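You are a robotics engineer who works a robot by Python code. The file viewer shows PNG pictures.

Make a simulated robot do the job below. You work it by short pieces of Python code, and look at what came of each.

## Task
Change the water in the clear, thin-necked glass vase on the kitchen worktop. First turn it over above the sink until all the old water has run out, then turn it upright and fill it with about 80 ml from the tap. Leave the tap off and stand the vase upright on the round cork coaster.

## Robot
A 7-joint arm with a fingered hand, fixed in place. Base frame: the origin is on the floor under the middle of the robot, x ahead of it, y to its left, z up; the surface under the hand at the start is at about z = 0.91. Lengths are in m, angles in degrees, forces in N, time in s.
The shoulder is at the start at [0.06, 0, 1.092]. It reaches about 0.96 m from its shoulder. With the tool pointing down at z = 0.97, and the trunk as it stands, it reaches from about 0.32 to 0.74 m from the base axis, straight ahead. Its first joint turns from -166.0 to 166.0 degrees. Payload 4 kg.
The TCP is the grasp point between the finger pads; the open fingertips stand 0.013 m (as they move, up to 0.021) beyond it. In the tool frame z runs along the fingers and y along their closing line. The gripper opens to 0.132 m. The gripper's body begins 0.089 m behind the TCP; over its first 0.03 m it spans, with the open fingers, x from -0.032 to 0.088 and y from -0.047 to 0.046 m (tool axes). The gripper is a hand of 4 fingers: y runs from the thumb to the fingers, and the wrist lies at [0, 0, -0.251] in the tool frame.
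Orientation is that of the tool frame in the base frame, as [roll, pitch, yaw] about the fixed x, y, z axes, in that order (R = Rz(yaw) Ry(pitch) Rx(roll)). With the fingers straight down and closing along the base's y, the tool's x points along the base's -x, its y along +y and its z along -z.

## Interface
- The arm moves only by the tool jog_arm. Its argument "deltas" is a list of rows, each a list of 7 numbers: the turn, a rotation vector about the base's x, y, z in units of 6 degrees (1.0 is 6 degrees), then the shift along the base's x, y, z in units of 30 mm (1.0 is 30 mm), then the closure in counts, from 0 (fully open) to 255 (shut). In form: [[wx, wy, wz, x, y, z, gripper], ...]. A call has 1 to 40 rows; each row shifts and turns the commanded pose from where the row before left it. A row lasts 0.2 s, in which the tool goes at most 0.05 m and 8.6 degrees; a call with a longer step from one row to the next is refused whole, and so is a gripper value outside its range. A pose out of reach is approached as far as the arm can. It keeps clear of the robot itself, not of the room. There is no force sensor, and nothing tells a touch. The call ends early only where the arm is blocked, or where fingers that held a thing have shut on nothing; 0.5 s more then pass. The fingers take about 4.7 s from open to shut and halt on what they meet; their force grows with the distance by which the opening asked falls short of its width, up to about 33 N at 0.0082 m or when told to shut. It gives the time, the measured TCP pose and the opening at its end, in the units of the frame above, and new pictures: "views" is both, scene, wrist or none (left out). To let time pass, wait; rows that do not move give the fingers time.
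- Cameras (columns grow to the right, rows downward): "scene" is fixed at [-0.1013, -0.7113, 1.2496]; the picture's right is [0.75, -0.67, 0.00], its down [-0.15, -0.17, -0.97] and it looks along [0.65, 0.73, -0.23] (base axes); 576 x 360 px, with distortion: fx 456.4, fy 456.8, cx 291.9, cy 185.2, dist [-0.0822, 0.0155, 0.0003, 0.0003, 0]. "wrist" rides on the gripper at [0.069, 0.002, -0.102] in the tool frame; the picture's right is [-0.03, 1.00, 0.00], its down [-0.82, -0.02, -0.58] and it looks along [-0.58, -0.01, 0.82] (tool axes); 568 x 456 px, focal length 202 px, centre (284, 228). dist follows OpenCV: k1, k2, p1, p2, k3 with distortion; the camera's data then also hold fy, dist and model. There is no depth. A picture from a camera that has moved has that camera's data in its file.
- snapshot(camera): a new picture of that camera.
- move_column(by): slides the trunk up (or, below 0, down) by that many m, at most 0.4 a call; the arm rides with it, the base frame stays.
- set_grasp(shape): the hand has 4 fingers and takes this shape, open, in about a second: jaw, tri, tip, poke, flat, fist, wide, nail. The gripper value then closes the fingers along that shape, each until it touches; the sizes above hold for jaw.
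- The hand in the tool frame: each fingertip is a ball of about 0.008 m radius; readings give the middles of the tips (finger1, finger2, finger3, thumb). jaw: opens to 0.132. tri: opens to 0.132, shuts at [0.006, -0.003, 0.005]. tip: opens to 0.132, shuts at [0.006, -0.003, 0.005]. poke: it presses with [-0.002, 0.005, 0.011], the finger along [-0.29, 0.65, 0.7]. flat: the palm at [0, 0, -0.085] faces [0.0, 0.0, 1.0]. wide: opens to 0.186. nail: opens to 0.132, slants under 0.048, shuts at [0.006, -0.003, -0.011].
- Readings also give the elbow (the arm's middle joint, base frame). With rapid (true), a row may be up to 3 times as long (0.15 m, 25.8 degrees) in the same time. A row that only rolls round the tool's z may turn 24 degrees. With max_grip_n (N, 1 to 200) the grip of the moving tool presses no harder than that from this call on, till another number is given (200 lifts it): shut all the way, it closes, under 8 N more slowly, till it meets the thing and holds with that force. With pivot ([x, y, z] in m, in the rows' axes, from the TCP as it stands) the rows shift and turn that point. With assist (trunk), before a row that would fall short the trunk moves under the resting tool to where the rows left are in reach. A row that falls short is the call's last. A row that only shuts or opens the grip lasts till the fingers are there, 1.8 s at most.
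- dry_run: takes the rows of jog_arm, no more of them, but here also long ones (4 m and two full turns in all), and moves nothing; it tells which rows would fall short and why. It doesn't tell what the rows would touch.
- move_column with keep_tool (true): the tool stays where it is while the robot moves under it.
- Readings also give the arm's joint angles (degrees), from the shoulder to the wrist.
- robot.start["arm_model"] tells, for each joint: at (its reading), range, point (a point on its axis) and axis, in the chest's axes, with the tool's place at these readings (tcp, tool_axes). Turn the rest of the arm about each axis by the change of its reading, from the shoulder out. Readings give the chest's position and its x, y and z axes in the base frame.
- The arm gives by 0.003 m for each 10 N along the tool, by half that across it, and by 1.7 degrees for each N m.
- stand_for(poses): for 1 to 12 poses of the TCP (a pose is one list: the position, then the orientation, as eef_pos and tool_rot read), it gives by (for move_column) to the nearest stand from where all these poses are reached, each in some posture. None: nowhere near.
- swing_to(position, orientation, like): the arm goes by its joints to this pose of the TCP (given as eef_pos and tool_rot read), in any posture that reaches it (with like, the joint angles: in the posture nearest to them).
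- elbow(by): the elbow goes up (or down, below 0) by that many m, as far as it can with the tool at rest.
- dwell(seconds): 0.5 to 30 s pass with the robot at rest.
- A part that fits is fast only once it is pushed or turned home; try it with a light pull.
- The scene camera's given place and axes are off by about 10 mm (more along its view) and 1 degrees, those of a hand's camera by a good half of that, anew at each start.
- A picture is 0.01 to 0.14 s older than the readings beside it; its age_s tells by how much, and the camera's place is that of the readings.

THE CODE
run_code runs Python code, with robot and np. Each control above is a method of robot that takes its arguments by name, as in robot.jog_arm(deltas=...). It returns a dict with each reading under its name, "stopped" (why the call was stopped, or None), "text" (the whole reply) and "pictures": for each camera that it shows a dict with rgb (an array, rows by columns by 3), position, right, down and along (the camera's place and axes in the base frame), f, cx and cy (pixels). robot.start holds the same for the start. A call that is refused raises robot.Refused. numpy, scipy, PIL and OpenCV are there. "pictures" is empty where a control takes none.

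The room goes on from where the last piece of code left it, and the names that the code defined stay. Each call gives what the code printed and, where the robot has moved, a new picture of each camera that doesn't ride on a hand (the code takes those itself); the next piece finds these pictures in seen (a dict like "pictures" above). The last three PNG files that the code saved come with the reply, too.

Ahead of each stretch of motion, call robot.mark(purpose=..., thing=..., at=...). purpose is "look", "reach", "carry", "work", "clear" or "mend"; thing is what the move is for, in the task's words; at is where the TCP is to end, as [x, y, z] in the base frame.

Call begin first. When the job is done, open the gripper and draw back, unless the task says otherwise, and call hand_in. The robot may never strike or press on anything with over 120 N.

Request:
begin()

```text
The code runs in /workdir/runs/start0.
time_s: 0.0
eef_pos: [0.4483, -0.2977, 1.1842]
tool_rot: [180.0, -0.1, 180.0]
grip_width: 0.1318
shape: jaw
fingertips: [[0.0179, 0.0738, 0.0054], [-0.0182, 0.0743, 0.0053], [-0.0178, -0.0744, 0.0053], [0.0175, -0.0741, 0.0047]]
joint angles: [39.6, 19.3, 3.0, 75.9, -1.0, 84.8, -126.6]
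elbow: [0.1825, -0.0998, 1.4279]
trunk travel left (down, up): [-0.537, 0.053]
chest position: [0.0011, -0.0, 1.0909]
chest axes: [[1.0, -0.0004, -0.0002], [0.0004, 1.0, 0.0], [0.0002, 0.0, 1.0]]
at 0 s; pictures: scene
```

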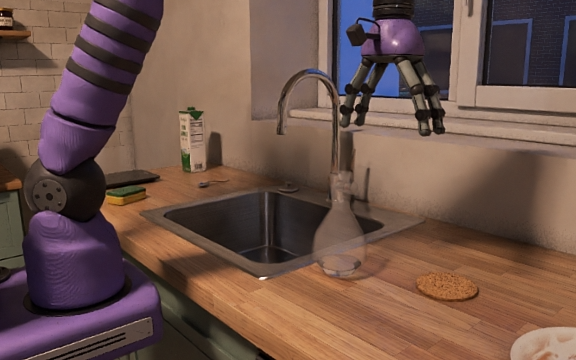

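```python
from PIL import Image
import cv2, json
print({k:v for k,v in robot.start.items() if k!='pictures'})
s=robot.snapshot(camera='scene'); w=robot.snapshot(camera='wrist')
def save(p,name,scale=2,box=None):
    im=Image.fromarray(p['rgb'].astype(np.uint8))
    if box: im=im.crop(box)
    im=im.resize((int(im.width*scale),int(im.height*scale)),Image.LANCZOS); im.save(name)
S0=s['pictures']['scene'];W0=w['pictures']['wrist']
print({k:v for k,v in S0.items() if k!='rgb'});print({k:v for k,v in W0.items() if k!='rgb'})
save(S0,'s0.png',3);save(W0,'w0.png',2);save(S0,'s0c.png',5,(250,50,450,300))
```

```text
{'stopped': None, 'text': 'time_s: 0.0\neef_pos: [0.4483, -0.2977, 1.1842]\ntool_rot: [180.0, -0.1, 180.0]\ngrip_width: 0.1318\nshape: jaw\nfingertips: [[0.0179, 0.0738, 0.0054], [-0.0182, 0.0743, 0.0053], [-0.0178, -0.0744, 0.0053], [0.0175, -0.0741, 0.0047]]\njoint angles: [39.6, 19.3, 3.0, 75.9, -1.0, 84.8, -126.6]\nelbow: [0.1825, -0.0998, 1.4279]\ntrunk travel left (down, up): [-0.537, 0.053]\nchest position: [0.0011, -0.0, 1.0909]\nchest axes: [[1.0, -0.0004, -0.0002], [0.0004, 1.0, 0.0], [0.0002, 0.0, 1.0]]', 'time_s': 0.0, 'eef_pos': [0.4483, -0.2977, 1.1842], 'tool_rot': [180.0, -0.1, 180.0], 'grip_width': 0.1318, 'shape': 'jaw', 'fingertips': [[0.0179, 0.0738, 0.0054], [-0.0182, 0.0743, 0.0053], [-0.0178, -0.0744, 0.0053], [0.0175, -0.0741, 0.0047]], 'joint angles': [39.6, 19.3, 3.0, 75.9, -1.0, 84.8, -126.6], 'elbow': [0.1825, -0.0998, 1.4279], 'trunk travel left (down, up)': [-0.537, 0.053], 'chest position': [0.0011, -0.0, 1.0909], 'chest axes': [[1.0, -0.0004, -0.0002], [0.0004, 1.0, 0.0], [0.0002, 0.0, 1.0]], 'arm_model': {'at': [39.57, 19.33, 3.02, 75.86, -1.01, 84.83, -126.65], 'range': [[-164.0, 164.0], [-84.0, 118.0], [-147.0, 147.0], [2.0, 147.0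], [-164.0, 164.0], [-115.0, 115.0], [-172.0, 172.0]], 'point': [[0.0599, 0.0, -0.1654], [0.0598, 0.0, 0.0002], [0.0881, -0.0234, 0.1049], [0.1826, -0.0989, 0.3366], [0.2694, -0.1643, 0.3645], [0.449, -0.2978, 0.3443], [0.449, -0.2978, 0.2743]], 'axis': [[0.0002, 0.0, -1.0], [0.6371, 0.7708, 0.0001], [0.255, -0.2109, 0.9437], [0.5979, 0.8014, 0.0175], [0.7992, -0.5943, -0.0899], [0.5967, 0.8025, 0.0], [0.0002, -0.0002, -1.0]], 'slides': [False, False, False, False, False, False, False], 'tcp': [0.449, -0.2979, 0.0929], 'tool_axes': [[-1.0, -0.0002, -0.0002], [-0.0002, 1.0, -0.0002], [0.0002, -0.0002, -1.0]]}}
{'position': array([-0.1013, -0.7113,  1.2496]), 'right': array([ 0.7466, -0.6653,  0.    ]), 'down': array([-0.154 , -0.1728, -0.9728]), 'along': array([ 0.6472,  0.7263, -0.2315]), 'f': 456.4, 'cx': 291.9, 'cy': 185.2, 'fy': 456.8, 'dist': array([-0.0822,  0.0155,  0.0003,  0.0003,  0.    ]), 'model': 'radial', 'age_s': 0.128}
{'position': array([ 0.3818, -0.2976,  1.2861]), 'right': array([0.025 , 0.9997, 0.0011]), 'down': array([ 0.8167, -0.0211,  0.5767]), 'along': array([ 0.5766, -0.0136, -0.817 ]), 'f': 202.4, 'cx': 284.0, 'cy': 228.0, 'age_s': 0.113}
at 0 s; pictures: s0.png, w0.png, s0c.png
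```

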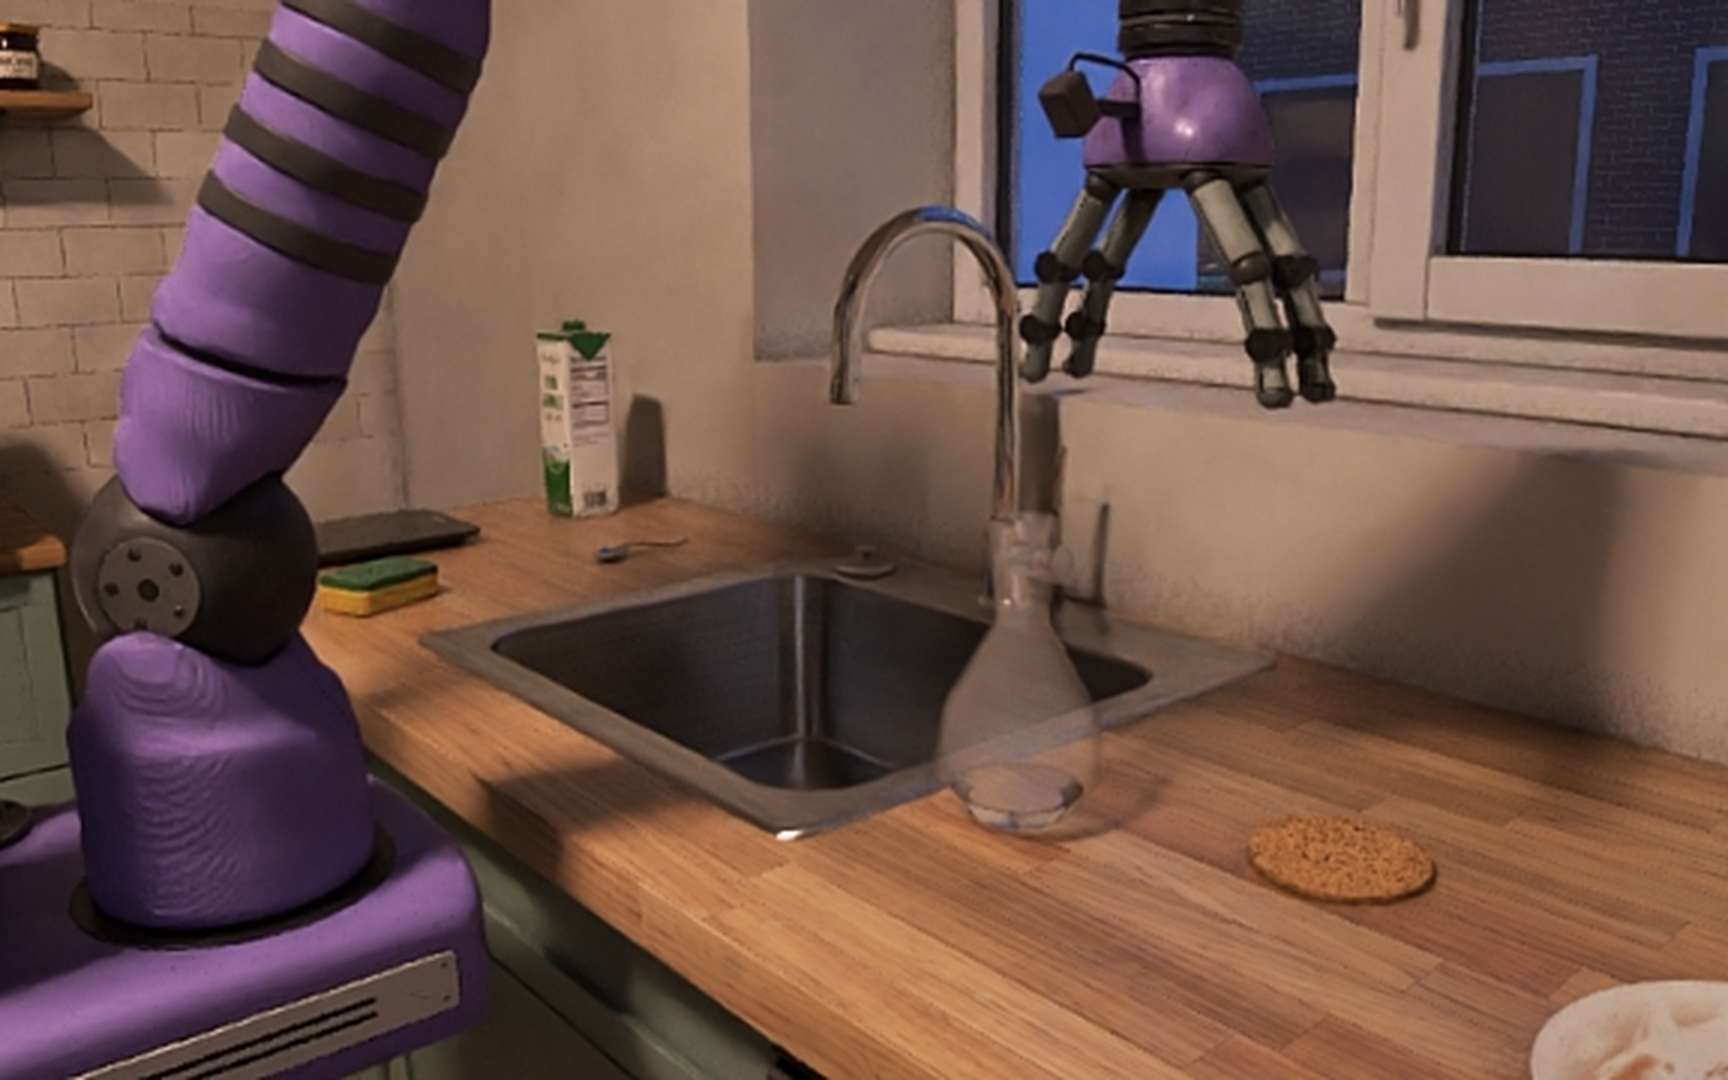

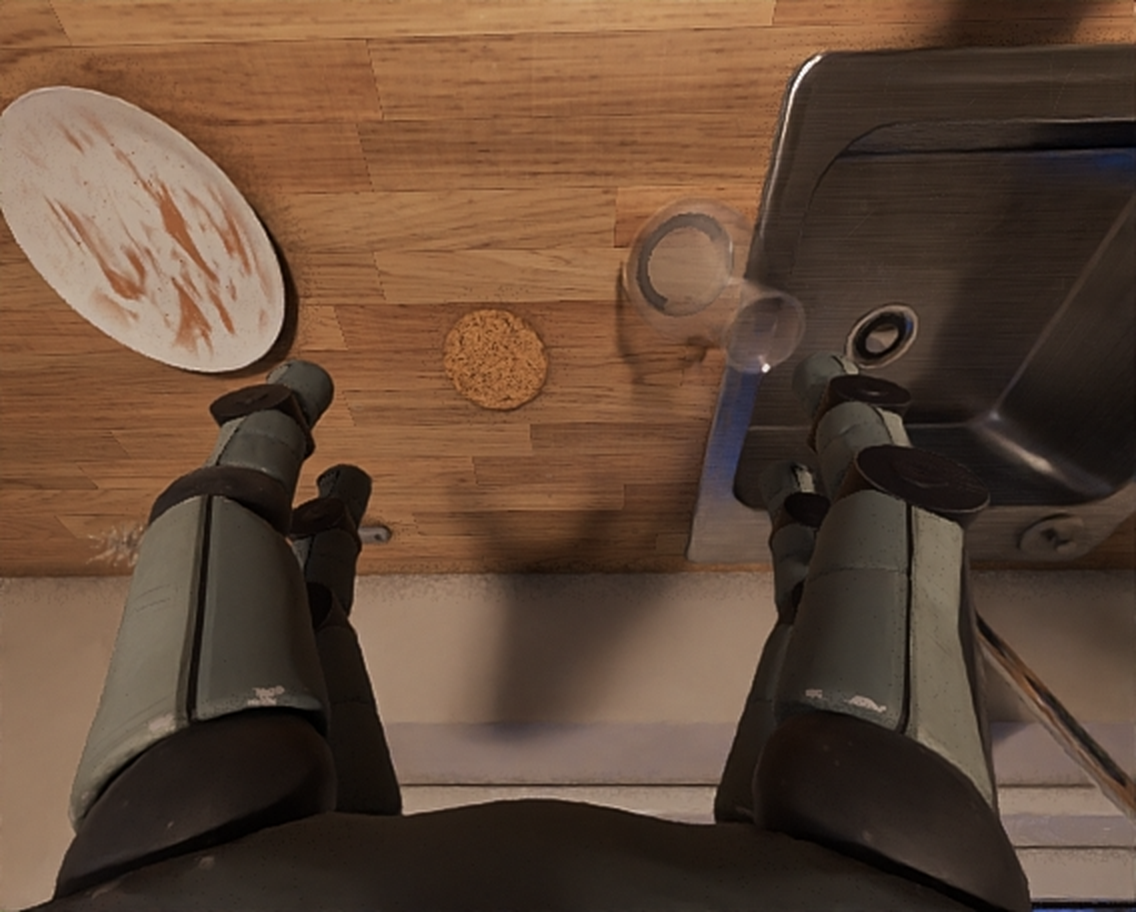

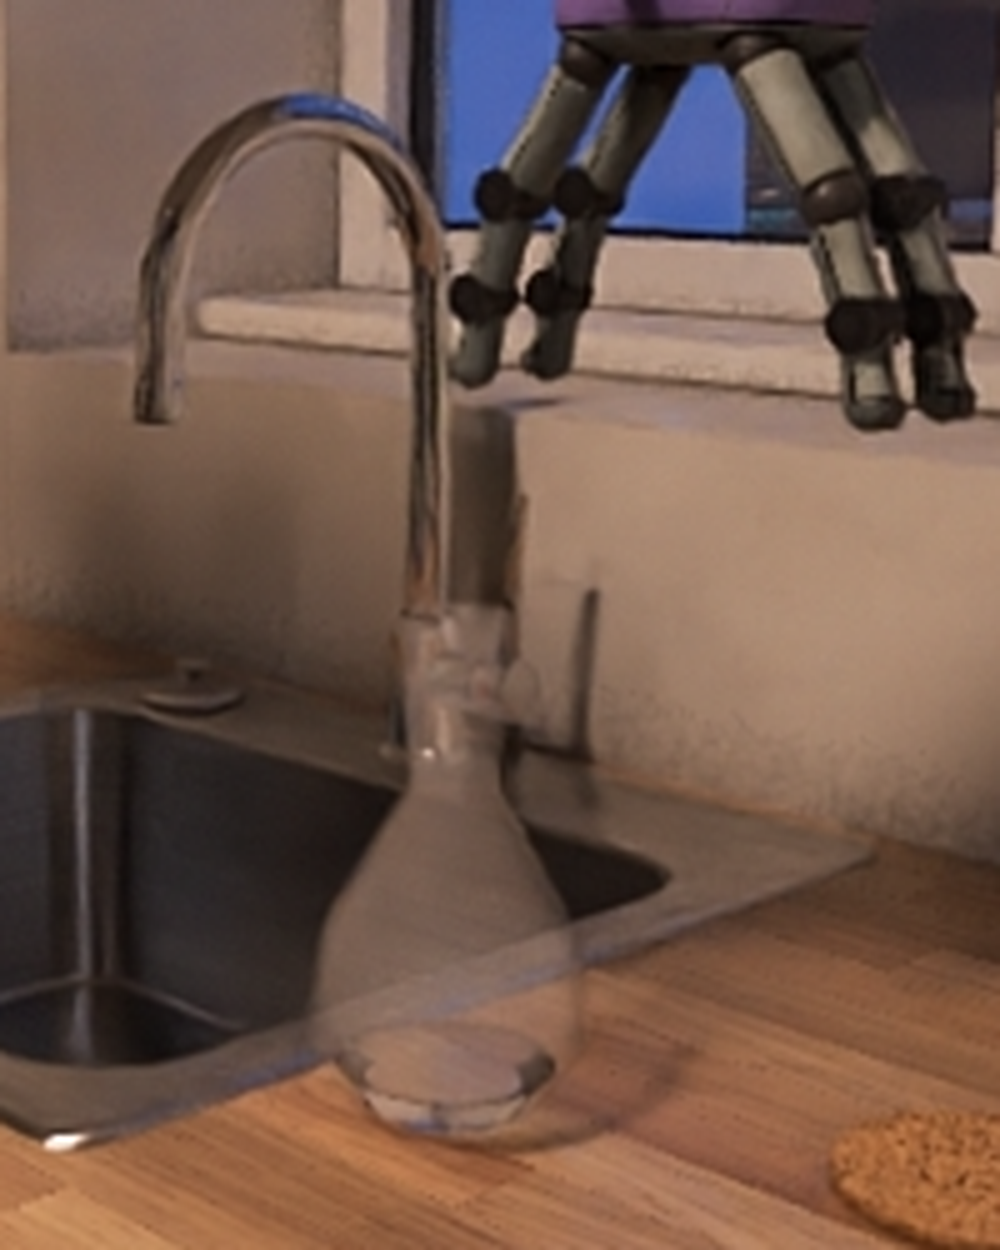

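```python
from scipy.spatial.transform import Rotation as Rot
def ray(p,u,v):
    K=np.array([[p['f'],0,p['cx']],[0,p.get('fy',p['f']),p['cy']],[0,0,1.]])
    d=p.get('dist',np.zeros(5))
    x,y=cv2.undistortPoints(np.array([[[u,v]]],float),K,np.array(d,float))[0,0]
    r=x*np.array(p['right'])+y*np.array(p['down'])+np.array(p['along'])
    return np.array(p['position']),r/np.linalg.norm(r)
def onz(p,u,v,z):
    o,r=ray(p,u,v); return o+r*(z-o[2])/r[2]
def proj(p,P):
    P=np.atleast_2d(P)-p['position']
    c=np.stack([P@p['right'],P@p['down'],P@p['along']],1)
    K=np.array([[p['f'],0,p['cx']],[0,p.get('fy',p['f']),p['cy']],[0,0,1.]])
    return cv2.projectPoints(c,np.zeros(3),np.zeros(3),K,np.array(p.get('dist',np.zeros(5)),float))[0][:,0]
def tri(*obs):
    A=np.zeros((3,3));b=np.zeros(3);rs=[]
    for p,u,v in obs:
        o,r=ray(p,u,v);M=np.eye(3)-np.outer(r,r);A+=M;b+=M@o;rs.append((o,M))
    X=np.linalg.solve(A,b)
    return X.round(4),[round(float(np.linalg.norm(M@(X-o))),4) for o,M in rs]
np.set_printoptions(precision=4,suppress=True,linewidth=160)
print('coaster',tri((S0,1341/3,857/3),(W0,496/2,359/2)),onz(S0,1341/3,857/3,.915),onz(W0,248,179.5,.915))
print('vase base',tri((S0,1016/3,808/3),(W0,683/2,262/2)))
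print('vase top',tri((S0,250+457/5,50+612/5),(W0,764/2,332/2)))
print('sink corner near',tri((S0,785/3,838/3),(W0,805/2,53/2)))
print('sink corner far',tri((S0,1278/3,660/3),(W0,686/2,562/2)))
print('plug',tri((S0,864/3,568/3),(W0,1052/2,538/2)))
for n,(u,v) in dict(c1=(418,640),c2=(785,838),c3=(1278,660),tapbase=(1005,603),plate=(1535,1040)).items(): print(n,onz(S0,u/3,v/3,.912))
R0=Rot.from_euler('xyz',robot.start['tool_rot'],degrees=True).as_matrix()
tips=np.array(robot.start['fingertips'])@R0.T+robot.start['eef_pos']
print(proj(S0,tips)*3);print(proj(W0,tips)*2)
save(W0,'w0c.png',8,(300,85,420,200));save(S0,'s0c.png',10,(300,135,385,290))
```

```text
coaster (array([ 0.5295, -0.3731,  0.921 ]), [0.0054, 0.0054]) [ 0.5481 -0.3688  0.915 ] [ 0.528 -0.37   0.915]
vase base (array([ 0.4492, -0.2086,  0.9225]), [0.0054, 0.0054])
vase top (array([ 0.4493, -0.21  ,  1.096 ]), [0.0045, 0.0045])
sink corner near (array([ 0.3272, -0.1468,  0.9215]), [0.0054, 0.0054])
sink corner far (array([ 0.8291, -0.1475,  0.9153]), [0.0028, 0.0028])
plug (array([0.7909, 0.3164, 0.916 ]), [0.0065, 0.0065])
c1 [0.3446 0.3758 0.912 ]
c2 [ 0.3401 -0.138   0.912 ]
c3 [ 0.8431 -0.1421  0.912 ]
tapbase [0.8057 0.1257 0.912 ]
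plate [ 0.4531 -0.5187  0.912 ]
[[1014.6836  369.5123]
 [1059.3512  365.1037]
 [1302.0922  389.2553]
 [1259.3399  393.3539]]
[[832.002  372.2074]
 [795.6899 473.2186]
 [354.1636 481.287 ]
 [313.7228 386.8148]]
at 0 s; pictures: w0c.png, s0c.png
```

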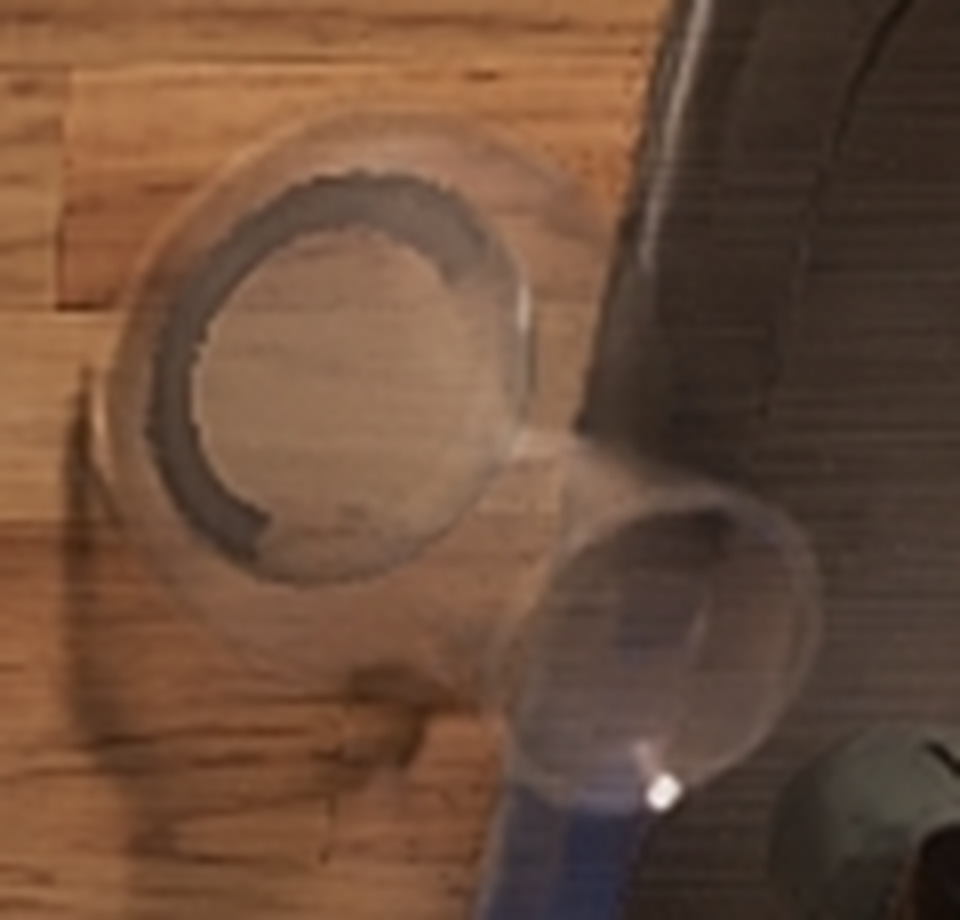

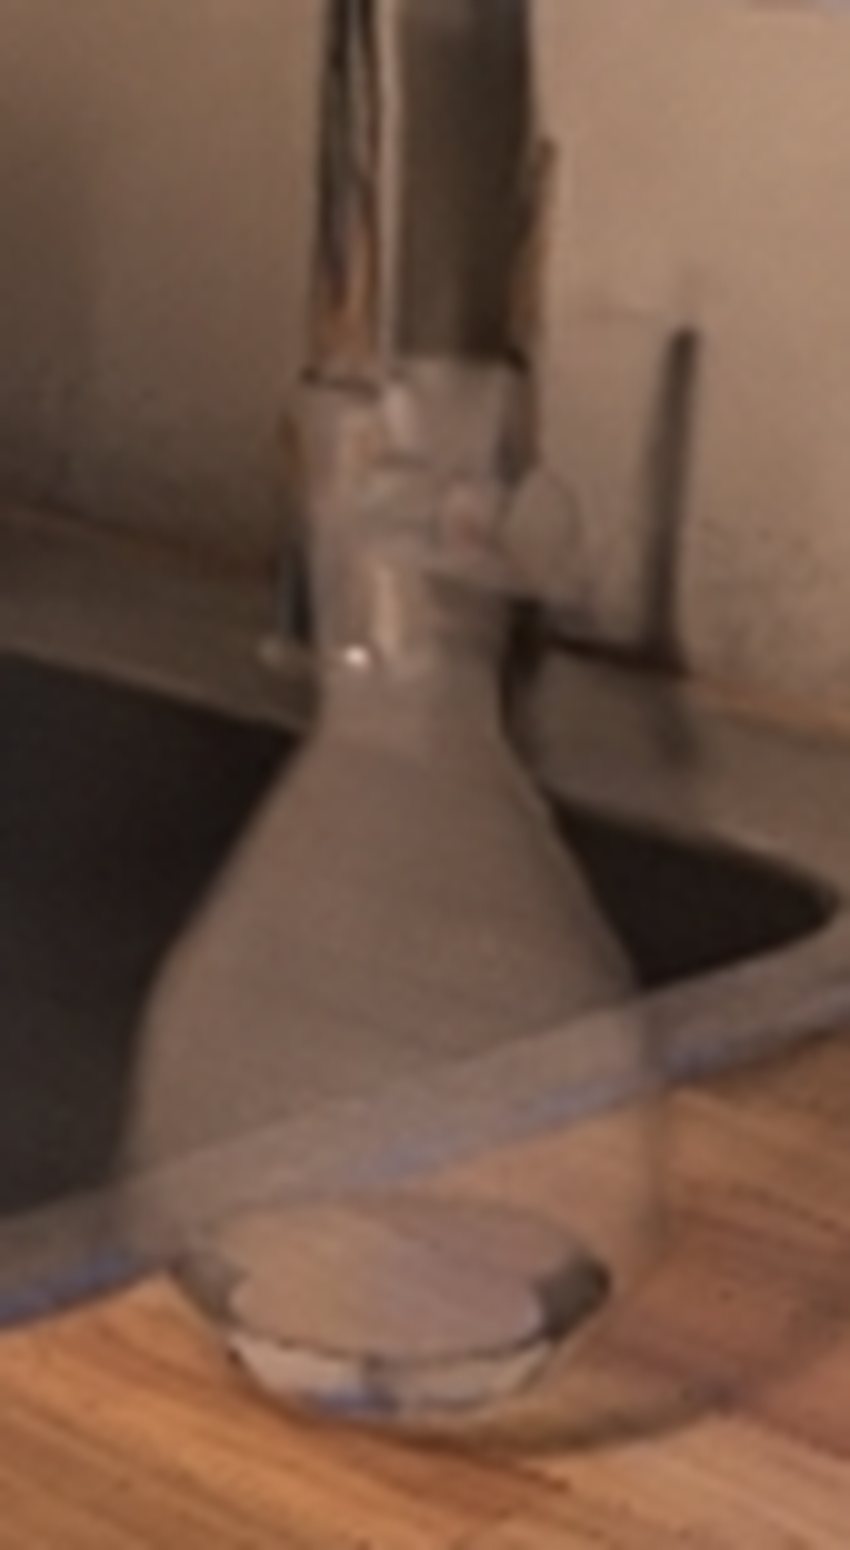

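```python
print('bottom corner',tri((S0,803/3,738/3),(W0,997/2,415/2)))
for z in (.70,.73,.76): print('drain',z,onz(W0,882/2,335/2,z),onz(W0,846/2,345/2,z),onz(W0,917/2,325/2,z))
def ony(p,u,v,y):
    o,r=ray(p,u,v); return o+r*(y-o[1])/r[1]
for y in (.09,.11,.13):
    print(y,'outlet',ony(S0,250+157/5,50+422/5,y),'top',ony(S0,250+310/5,50+95/5,y),'riser',ony(S0,250+428/5,50+500/5,y))
for y in (.04,.06): print('lever',ony(S0,354.5,149,y),ony(S0,354,187,y))
# average several stills to lower the grain
def avg(cam,n=6):
    ps=[robot.snapshot(camera=cam) for i in range(n)]
    p=dict(ps[0]['pictures'][cam]); p['rgb']=np.mean([q['pictures'][cam]['rgb'].astype(float) for q in ps],0); print('t',ps[-1].get('time_s'))
    return p
S0a=avg('scene',3); print(np.abs(S0a['rgb']-S0['rgb']).mean())
save(W0,'w0c.png',6,(380,100,568,300));save(S0a,'s0c.png',14,(320,135,380,215))
```

```text
bottom corner (array([0.6996, 0.3165, 0.7588]), [0.0144, 0.0144])
drain 0.7 [0.5904 0.1578 0.7   ] [0.6043 0.1107 0.7   ] [0.5769 0.2022 0.7   ]
drain 0.73 [0.5797 0.1345 0.73  ] [0.5929 0.0898 0.73  ] [0.567  0.1767 0.73  ]
drain 0.76 [0.5691 0.1112 0.76  ] [0.5815 0.0689 0.76  ] [0.557  0.1511 0.76  ]
0.09 outlet [0.5802 0.09   1.1199] top [0.6769 0.09   1.2684] riser [0.765  0.09   1.0641]
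0.11 outlet [0.5972 0.11   1.1166] top [0.6963 0.11   1.2689] riser [0.7866 0.11   1.0595]
0.13 outlet [0.6143 0.13   1.1134] top [0.7157 0.13   1.2693] riser [0.8082 0.13   1.0549]
lever [0.7814 0.04   1.0709] [0.7841 0.04   0.9712]
lever [0.8049 0.06   1.0662] [0.8077 0.06   0.9637]
t None
1.0339457947530863
at 0 s; pictures: w0c.png, s0c.png
```

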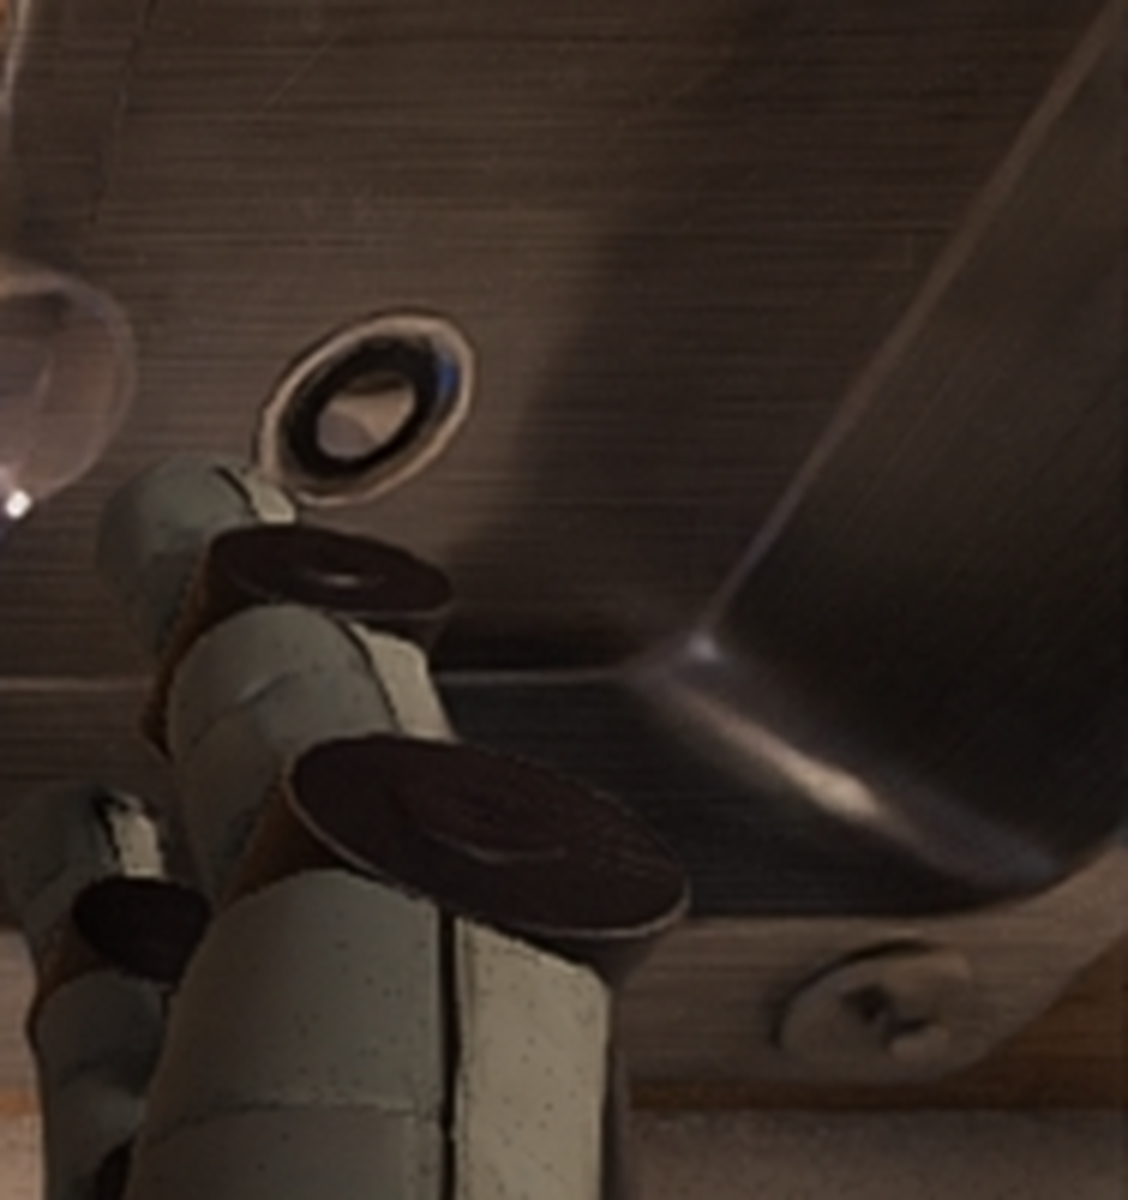

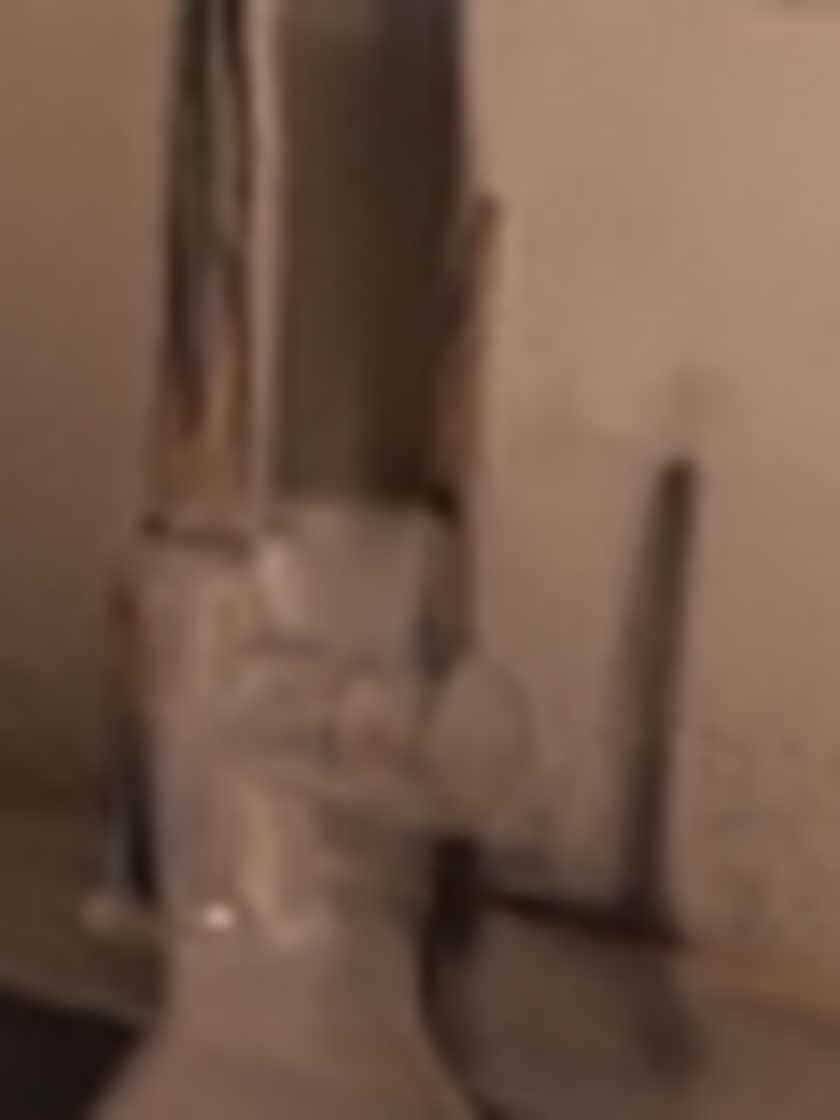

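```python
from scipy.optimize import least_squares
from scipy.interpolate import CubicSpline, PchipInterpolator
from scipy.spatial.transform import Slerp, RotationSpline
AM=robot.start['arm_model']; CH=np.array(robot.start['chest position'])
def fk(q,ch=CH):
    R=np.eye(3);t=np.zeros(3);pts=[]
    for i in range(7):
        p=np.array(AM['point'][i]);a=np.array(AM['axis'][i]);a=a/np.linalg.norm(a)
        pts.append(R@p+t+ch)
        Ri=Rot.from_rotvec(a*np.radians(q[i]-AM['at'][i])).as_matrix()
        t=R@(p-Ri@p)+t;R=R@Ri
    return R@np.array(AM['tcp'])+t+ch,R@np.array(AM['tool_axes']).T,np.array(pts)
def ori(head,pitch,roll=0):
    h,p=np.radians([head,pitch])
    z=np.array([np.cos(h)*np.cos(p),np.sin(h)*np.cos(p),-np.sin(p)])
    x=np.array([np.cos(h)*np.sin(p),np.sin(h)*np.sin(p),np.cos(p)])
    return Rot.from_matrix(np.stack([x,np.cross(z,x),z],1))*Rot.from_euler('z',roll,degrees=True)
lo,hi=np.array(AM['range']).T
def ik(P,R,q0):
    q0=np.clip(q0,lo+.1,hi-.1)
    def f(q):
        p,r,_=fk(q); return np.r_[(p-P)*1000,(Rot.from_matrix(r)*R.inv()).as_rotvec()*200,(q-q0)*.01,q[2]*.005]
    s=least_squares(f,q0,bounds=(lo,hi)); return s.x,np.linalg.norm(s.fun[:6])
q0=np.array(robot.start['joint angles'])
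for h in (45,60,75,90):
    print('head',h)
    q=np.array([60,30,0,50,60,-60,0.])
    for nm,P in dict(pre=[.449-.1*np.cos(np.radians(h)),-.21-.1*np.sin(np.radians(h)),.99],g=[.449,-.21,.958],sink=[.5,0,1.04],fill=[.585,.11,.96],co=[.53,-.373,.963]).items():
        best=min((ik(np.array(P),ori(h,15),np.array(s,float)) for s in ([60,30,0,50,-90,80,0],[60,30,0,50,-120,80,-60])),key=lambda a:a[1])
        best2=min((ik(np.array(P),ori(h,15),np.array(s,float)) for s in ([60,30,0,50,90,80,0],[60,30,0,50,120,80,60])),key=lambda a:a[1])
        print(nm,best[0].round(0),round(best[1],1),best2[0].round(0),round(best2[1],1))
```

```text
head 45
pre [119.  78.  73. 107.   2.  57. -14.] 0.0 [ 73.  45.   1. 107.  59.  88. -65.] 0.0
g [113.  89.  78. 114. -15.  42.   1.] 0.0 [ 63.  46.   3. 114.  69.  79. -70.] 0.0
sink [ 46.  25.  15. 139.  96.  66. -74.] 0.0 [ 40.  25.   8. 139.  97.  69. -74.] 0.0
fill [ 18.  41.   9. 130. 122.  65. -86.] 0.0 [ 14.  41.   4. 130. 122.  68. -84.] 0.0
co [ 91.  84.  68.  68.   5.  68. -13.] 0.0 [ 61.  64.  -1.  68.  69.  92. -44.] 0.0
head 60
pre [102.  71.  60.  89.  12.  78. -26.] 0.0 [ 69.  52.   3.  89.  50.  98. -58.] 0.0
g [102.  81.  71. 101.  -0.  60. -15.] 0.0 [ 62.  51.   6. 101.  56.  86. -63.] 0.0
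sink [ 92.  86.  90. 127. -25.  27.  24.] 0.0 [ 43.  30.  12. 127.  78.  72. -65.] 0.0
fill [ 44.  52.  37. 119.  90.  46. -76.] 0.0 [ 23.  45.  11. 119.  98.  64. -74.] 0.0
co [ 76.  86.  63.  41.   7.  95. -17.] 0.0 [ 58.  76.  -4.  41.  65. 109. -36.] 0.0
head 75
pre [ 87.  74.  55.  69.  11.  97. -28.] 0.0 [ 63.  61.   3.  69.  44. 110. -54.] 0.0
g [ 89.  76.  61.  88.   6.  78. -26.] 0.0 [ 58.  56.   7.  88.  46.  95. -60.] 0.0
sink [ 85.  81.  86. 114.  -8.  46.   4.] 0.0 [ 43.  36.  14. 114.  64.  79. -58.] 0.0
fill [ 64.  93.  82. 106. -23.  33.  11.] 0.0 [ 26.  50.  15. 106.  77.  67. -62.] 0.0
co [ 64.  91.  66.  17.   0. 115. -19.] 21.2 [ 64.  91.  65.  17.   1. 115. -19.] 21.2
head 90
pre [ 75.  82.  62.  47.   0. 115. -25.] 4.3 [ 75.  82.  62.  47.   0. 115. -25.] 4.3
g [ 78.  75.  55.  75.   6.  95. -31.] 0.0 [ 54.  61.   7.  75.  38. 106. -58.] 0.0
sink [ 74.  73.  76. 101.   6.  64. -12.] 0.0 [ 40.  42.  15. 101.  52.  88. -53.] 0.0
fill [56. 87. 77. 91. -7. 54. -6.] 0.0 [ 24.  55.  14.  91.  62.  77. -53.] 0.0
co [ 65.  88.  61.  24.   0. 115. -25.] 57.4 [ 65.  88.  61.  24.   0. 115. -25.] 57.4
at 0 s; pictures: none, as the robot has not moved
```

```python
class St: pass
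st=St(); st.P=np.array(robot.start['eef_pos']); st.R=Rot.from_euler('xyz',robot.start['tool_rot'],degrees=True); st.g=0; st.last=robot.start
def dense(wps,N=300):
    Ps=np.array([st.P]+[np.array(w[0],float) for w in wps]); Rs=Rot.concatenate([st.R]+[w[1] for w in wps])
    d=[max(np.linalg.norm(Ps[i+1]-Ps[i])/.03,np.degrees((Rs[i+1]*Rs[i].inv()).magnitude())/7,1e-3) for i in range(len(Ps)-1)]
    t=np.r_[0,np.cumsum(d)]; s=np.linspace(0,t[-1],N)
    return PchipInterpolator(t,Ps)(s),(Slerp(t,Rs)(s))
def timed(P,R,v=.03,w=7,ramp=3):
    c=np.maximum(np.linalg.norm(np.diff(P,axis=0),axis=1)/v,np.degrees((R[1:]*R[:-1].inv()).magnitude())/w)+1e-9
    c=np.r_[0,np.cumsum(c)]; n=1
    while True:
        k=np.arange(n); sp=np.minimum(1,np.minimum(k+1,n-k)/(ramp+.5))
        if sp.sum()>=c[-1]: break
        n+=1
    s=np.minimum(np.cumsum(sp)/sp.sum()*c[-1],c[-1])
    return np.stack([np.interp(s,c,P[:,i]) for i in range(3)],1),Slerp(c,R)(s)
def torows(P,R,g=None):
    rows=[];p,r=st.P,st.R;n=len(P)
    G=[st.g]*n if g is None else (np.linspace(st.g,g,n+1)[1:] if np.isscalar(g) else g)
    for i in range(n):
        rows.append([*map(float,(R[i]*r.inv()).as_rotvec(degrees=True)/6),*map(float,(P[i]-p)/.03),float(G[i])]);p,r=P[i],R[i]
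    return rows
def plan(wps,v=.03,w=7,g=None,ramp=3): return torows(*timed(*dense(wps),v,w,ramp),g)
def show(r):
    print({k:r.get(k) for k in ('time_s','stopped','eef_pos','tool_rot','grip_width','joint angles','chest position')})
def run(rows,**kw):
    r=robot.jog_arm(deltas=rows,**kw)
    for x in rows:
        st.R=Rot.from_rotvec(np.array(x[:3])*6,degrees=True)*st.R; st.P=st.P+np.array(x[3:6])*.03
    st.g=rows[-1][6]; st.last=r; show(r)
    mP=np.array(r['eef_pos']);mR=Rot.from_euler('xyz',r['tool_rot'],degrees=True)
    print('err',(mP-st.P).round(4),(mR*st.R.inv()).as_rotvec(degrees=True).round(2))
    if r['stopped']: print(r['text'])
    st.P,st.R=mP,mR
    return r
def dry(rows): print(len(rows),robot.dry_run(deltas=rows)['text'])
V=np.array([.449,-.209]); Rg=ori(55,14); zg=Rg.apply([0,0,1])
Pg=np.r_[V,.96]; pre=Pg-.125*zg
rows=plan([([.385,-.315,1.11],Slerp([0,1],Rot.concatenate([st.R,Rg]))(.6)),(pre,Rg)],v=.03,w=8)
dry(rows)
P,R=timed(*dense([([.385,-.315,1.11],Slerp([0,1],Rot.concatenate([st.R,Rg]))(.6)),(pre,Rg)]),.03,8)
q=q0
for p,r in zip(P,R):
    t=r.apply(robot.start['fingertips'])+p; q,e=ik(p,r,q)
    i=np.argmin(np.linalg.norm(t[:,:2]-V,axis=1))
    print(p,round(np.linalg.norm(t[i,:2]-V),3),round(t[i,2],3),q.round(0),round(e,1))
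```

```text
20 every row is in reach
fingertips at the last pose, as now bent (base frame): [[0.446, -0.343, 1.006], [0.441, -0.351, 0.971], [0.32, -0.266, 0.971], [0.325, -0.258, 1.006]]
[ 0.4457 -0.2986  1.1838] 0.023 1.18 [  40.   20.    2.   75.   -0.   87. -126.] 0.0
[ 0.4405 -0.3004  1.1827] 0.025 1.182 [  40.   21.    2.   73.    1.   90. -124.] 0.0
[ 0.433  -0.3028  1.18  ] 0.027 1.186 [  42.   24.    1.   71.    4.   94. -121.] 0.0
[ 0.4247 -0.3054  1.1756] 0.03 1.188 [  43.   26.   -0.   68.    6.   98. -117.] 0.0
[ 0.4169 -0.3077  1.1699] 0.033 1.188 [  45.   29.   -1.   66.    9.  102. -113.] 0.0
[ 0.4098 -0.3097  1.1631] 0.036 1.186 [  47.   31.   -2.   65.   12.  106. -109.] 0.0
[ 0.4033 -0.3113  1.1553] 0.041 1.182 [  49.   33.   -2.   64.   16.  108. -105.] 0.0
[ 0.3977 -0.3127  1.1468] 0.047 1.178 [  51.   35.   -3.   64.   19.  110. -100.] 0.0
[ 0.3929 -0.3138  1.1375] 0.053 1.171 [ 52.  37.  -3.  65.  22. 112. -96.] 0.0
[ 0.3891 -0.3145  1.1277] 0.061 1.163 [ 54.  39.  -3.  66.  26. 113. -91.] 0.0
[ 0.3863 -0.3149  1.1176] 0.069 1.154 [ 56.  40.  -3.  68.  29. 113. -87.] 0.0
[ 0.3847 -0.315   1.1073] 0.078 1.144 [ 58.  42.  -4.  69.  33. 113. -82.] 0.0
[ 0.3834 -0.3148  1.0949] 0.087 1.131 [ 59.  43.  -4.  72.  36. 112. -78.] 0.0
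[ 0.3822 -0.3143  1.0803] 0.096 1.115 [ 61.  44.  -4.  75.  39. 111. -74.] 0.0
[ 0.3812 -0.3136  1.0636] 0.105 1.096 [ 62.  45.  -4.  78.  43. 109. -71.] 0.0
[ 0.3804 -0.3126  1.0454] 0.114 1.074 [ 64.  47.  -5.  82.  46. 107. -68.] 0.0
[ 0.3799 -0.3113  1.0258] 0.122 1.05 [ 65.  48.  -5.  86.  49. 105. -66.] 0.0
[ 0.3795 -0.3099  1.0083] 0.128 1.029 [ 66.  50.  -5.  89.  52. 103. -64.] 0.0
[ 0.3794 -0.3089  0.9963] 0.132 1.014 [ 67.  51.  -4.  91.  54. 101. -63.] 0.0
[ 0.3794 -0.3084  0.9902] 0.134 1.006 [ 68.  51.  -4.  92.  55. 100. -62.] 0.0
at 0 s; pictures: scene
```

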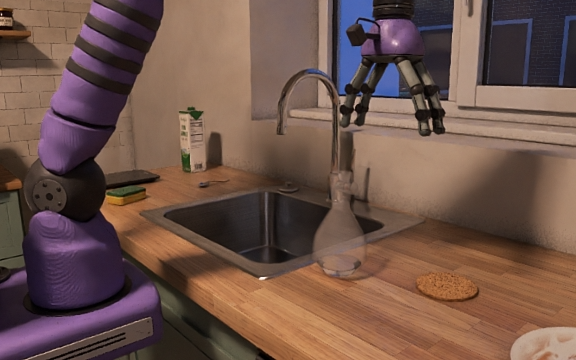

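```python
robot.mark(purpose='reach',thing='glass vase',at=[float(x) for x in Pg])
r=run(rows,views='both')
OBS={'0':(robot.start,S0,W0)}
def look(k,n=3):
    S,W=avg('scene',n),avg('wrist',n); OBS[k]=(st.last,S,W); save(S,'s.png',3); save(W,'w.png',2); return S,W
S1,W1=look('1'); save(W1,'wc.png',5,(190,0,430,220))
```

```text
{'time_s': 4.7, 'stopped': None, 'eef_pos': [0.3821, -0.3065, 0.9901], 'tool_rot': [-179.1, -76.1, 54.4], 'grip_width': 0.1318, 'joint angles': [66.1, 51.3, -6.2, 92.1, 55.8, 101.2, -62.5], 'chest position': [0.0009, -0.0, 1.0909]}
err [ 0.0027  0.0019 -0.0001] [0.21 0.12 0.27]
t None
t None
at 5 s; pictures: scene, s.png, w.png, wc.png
```

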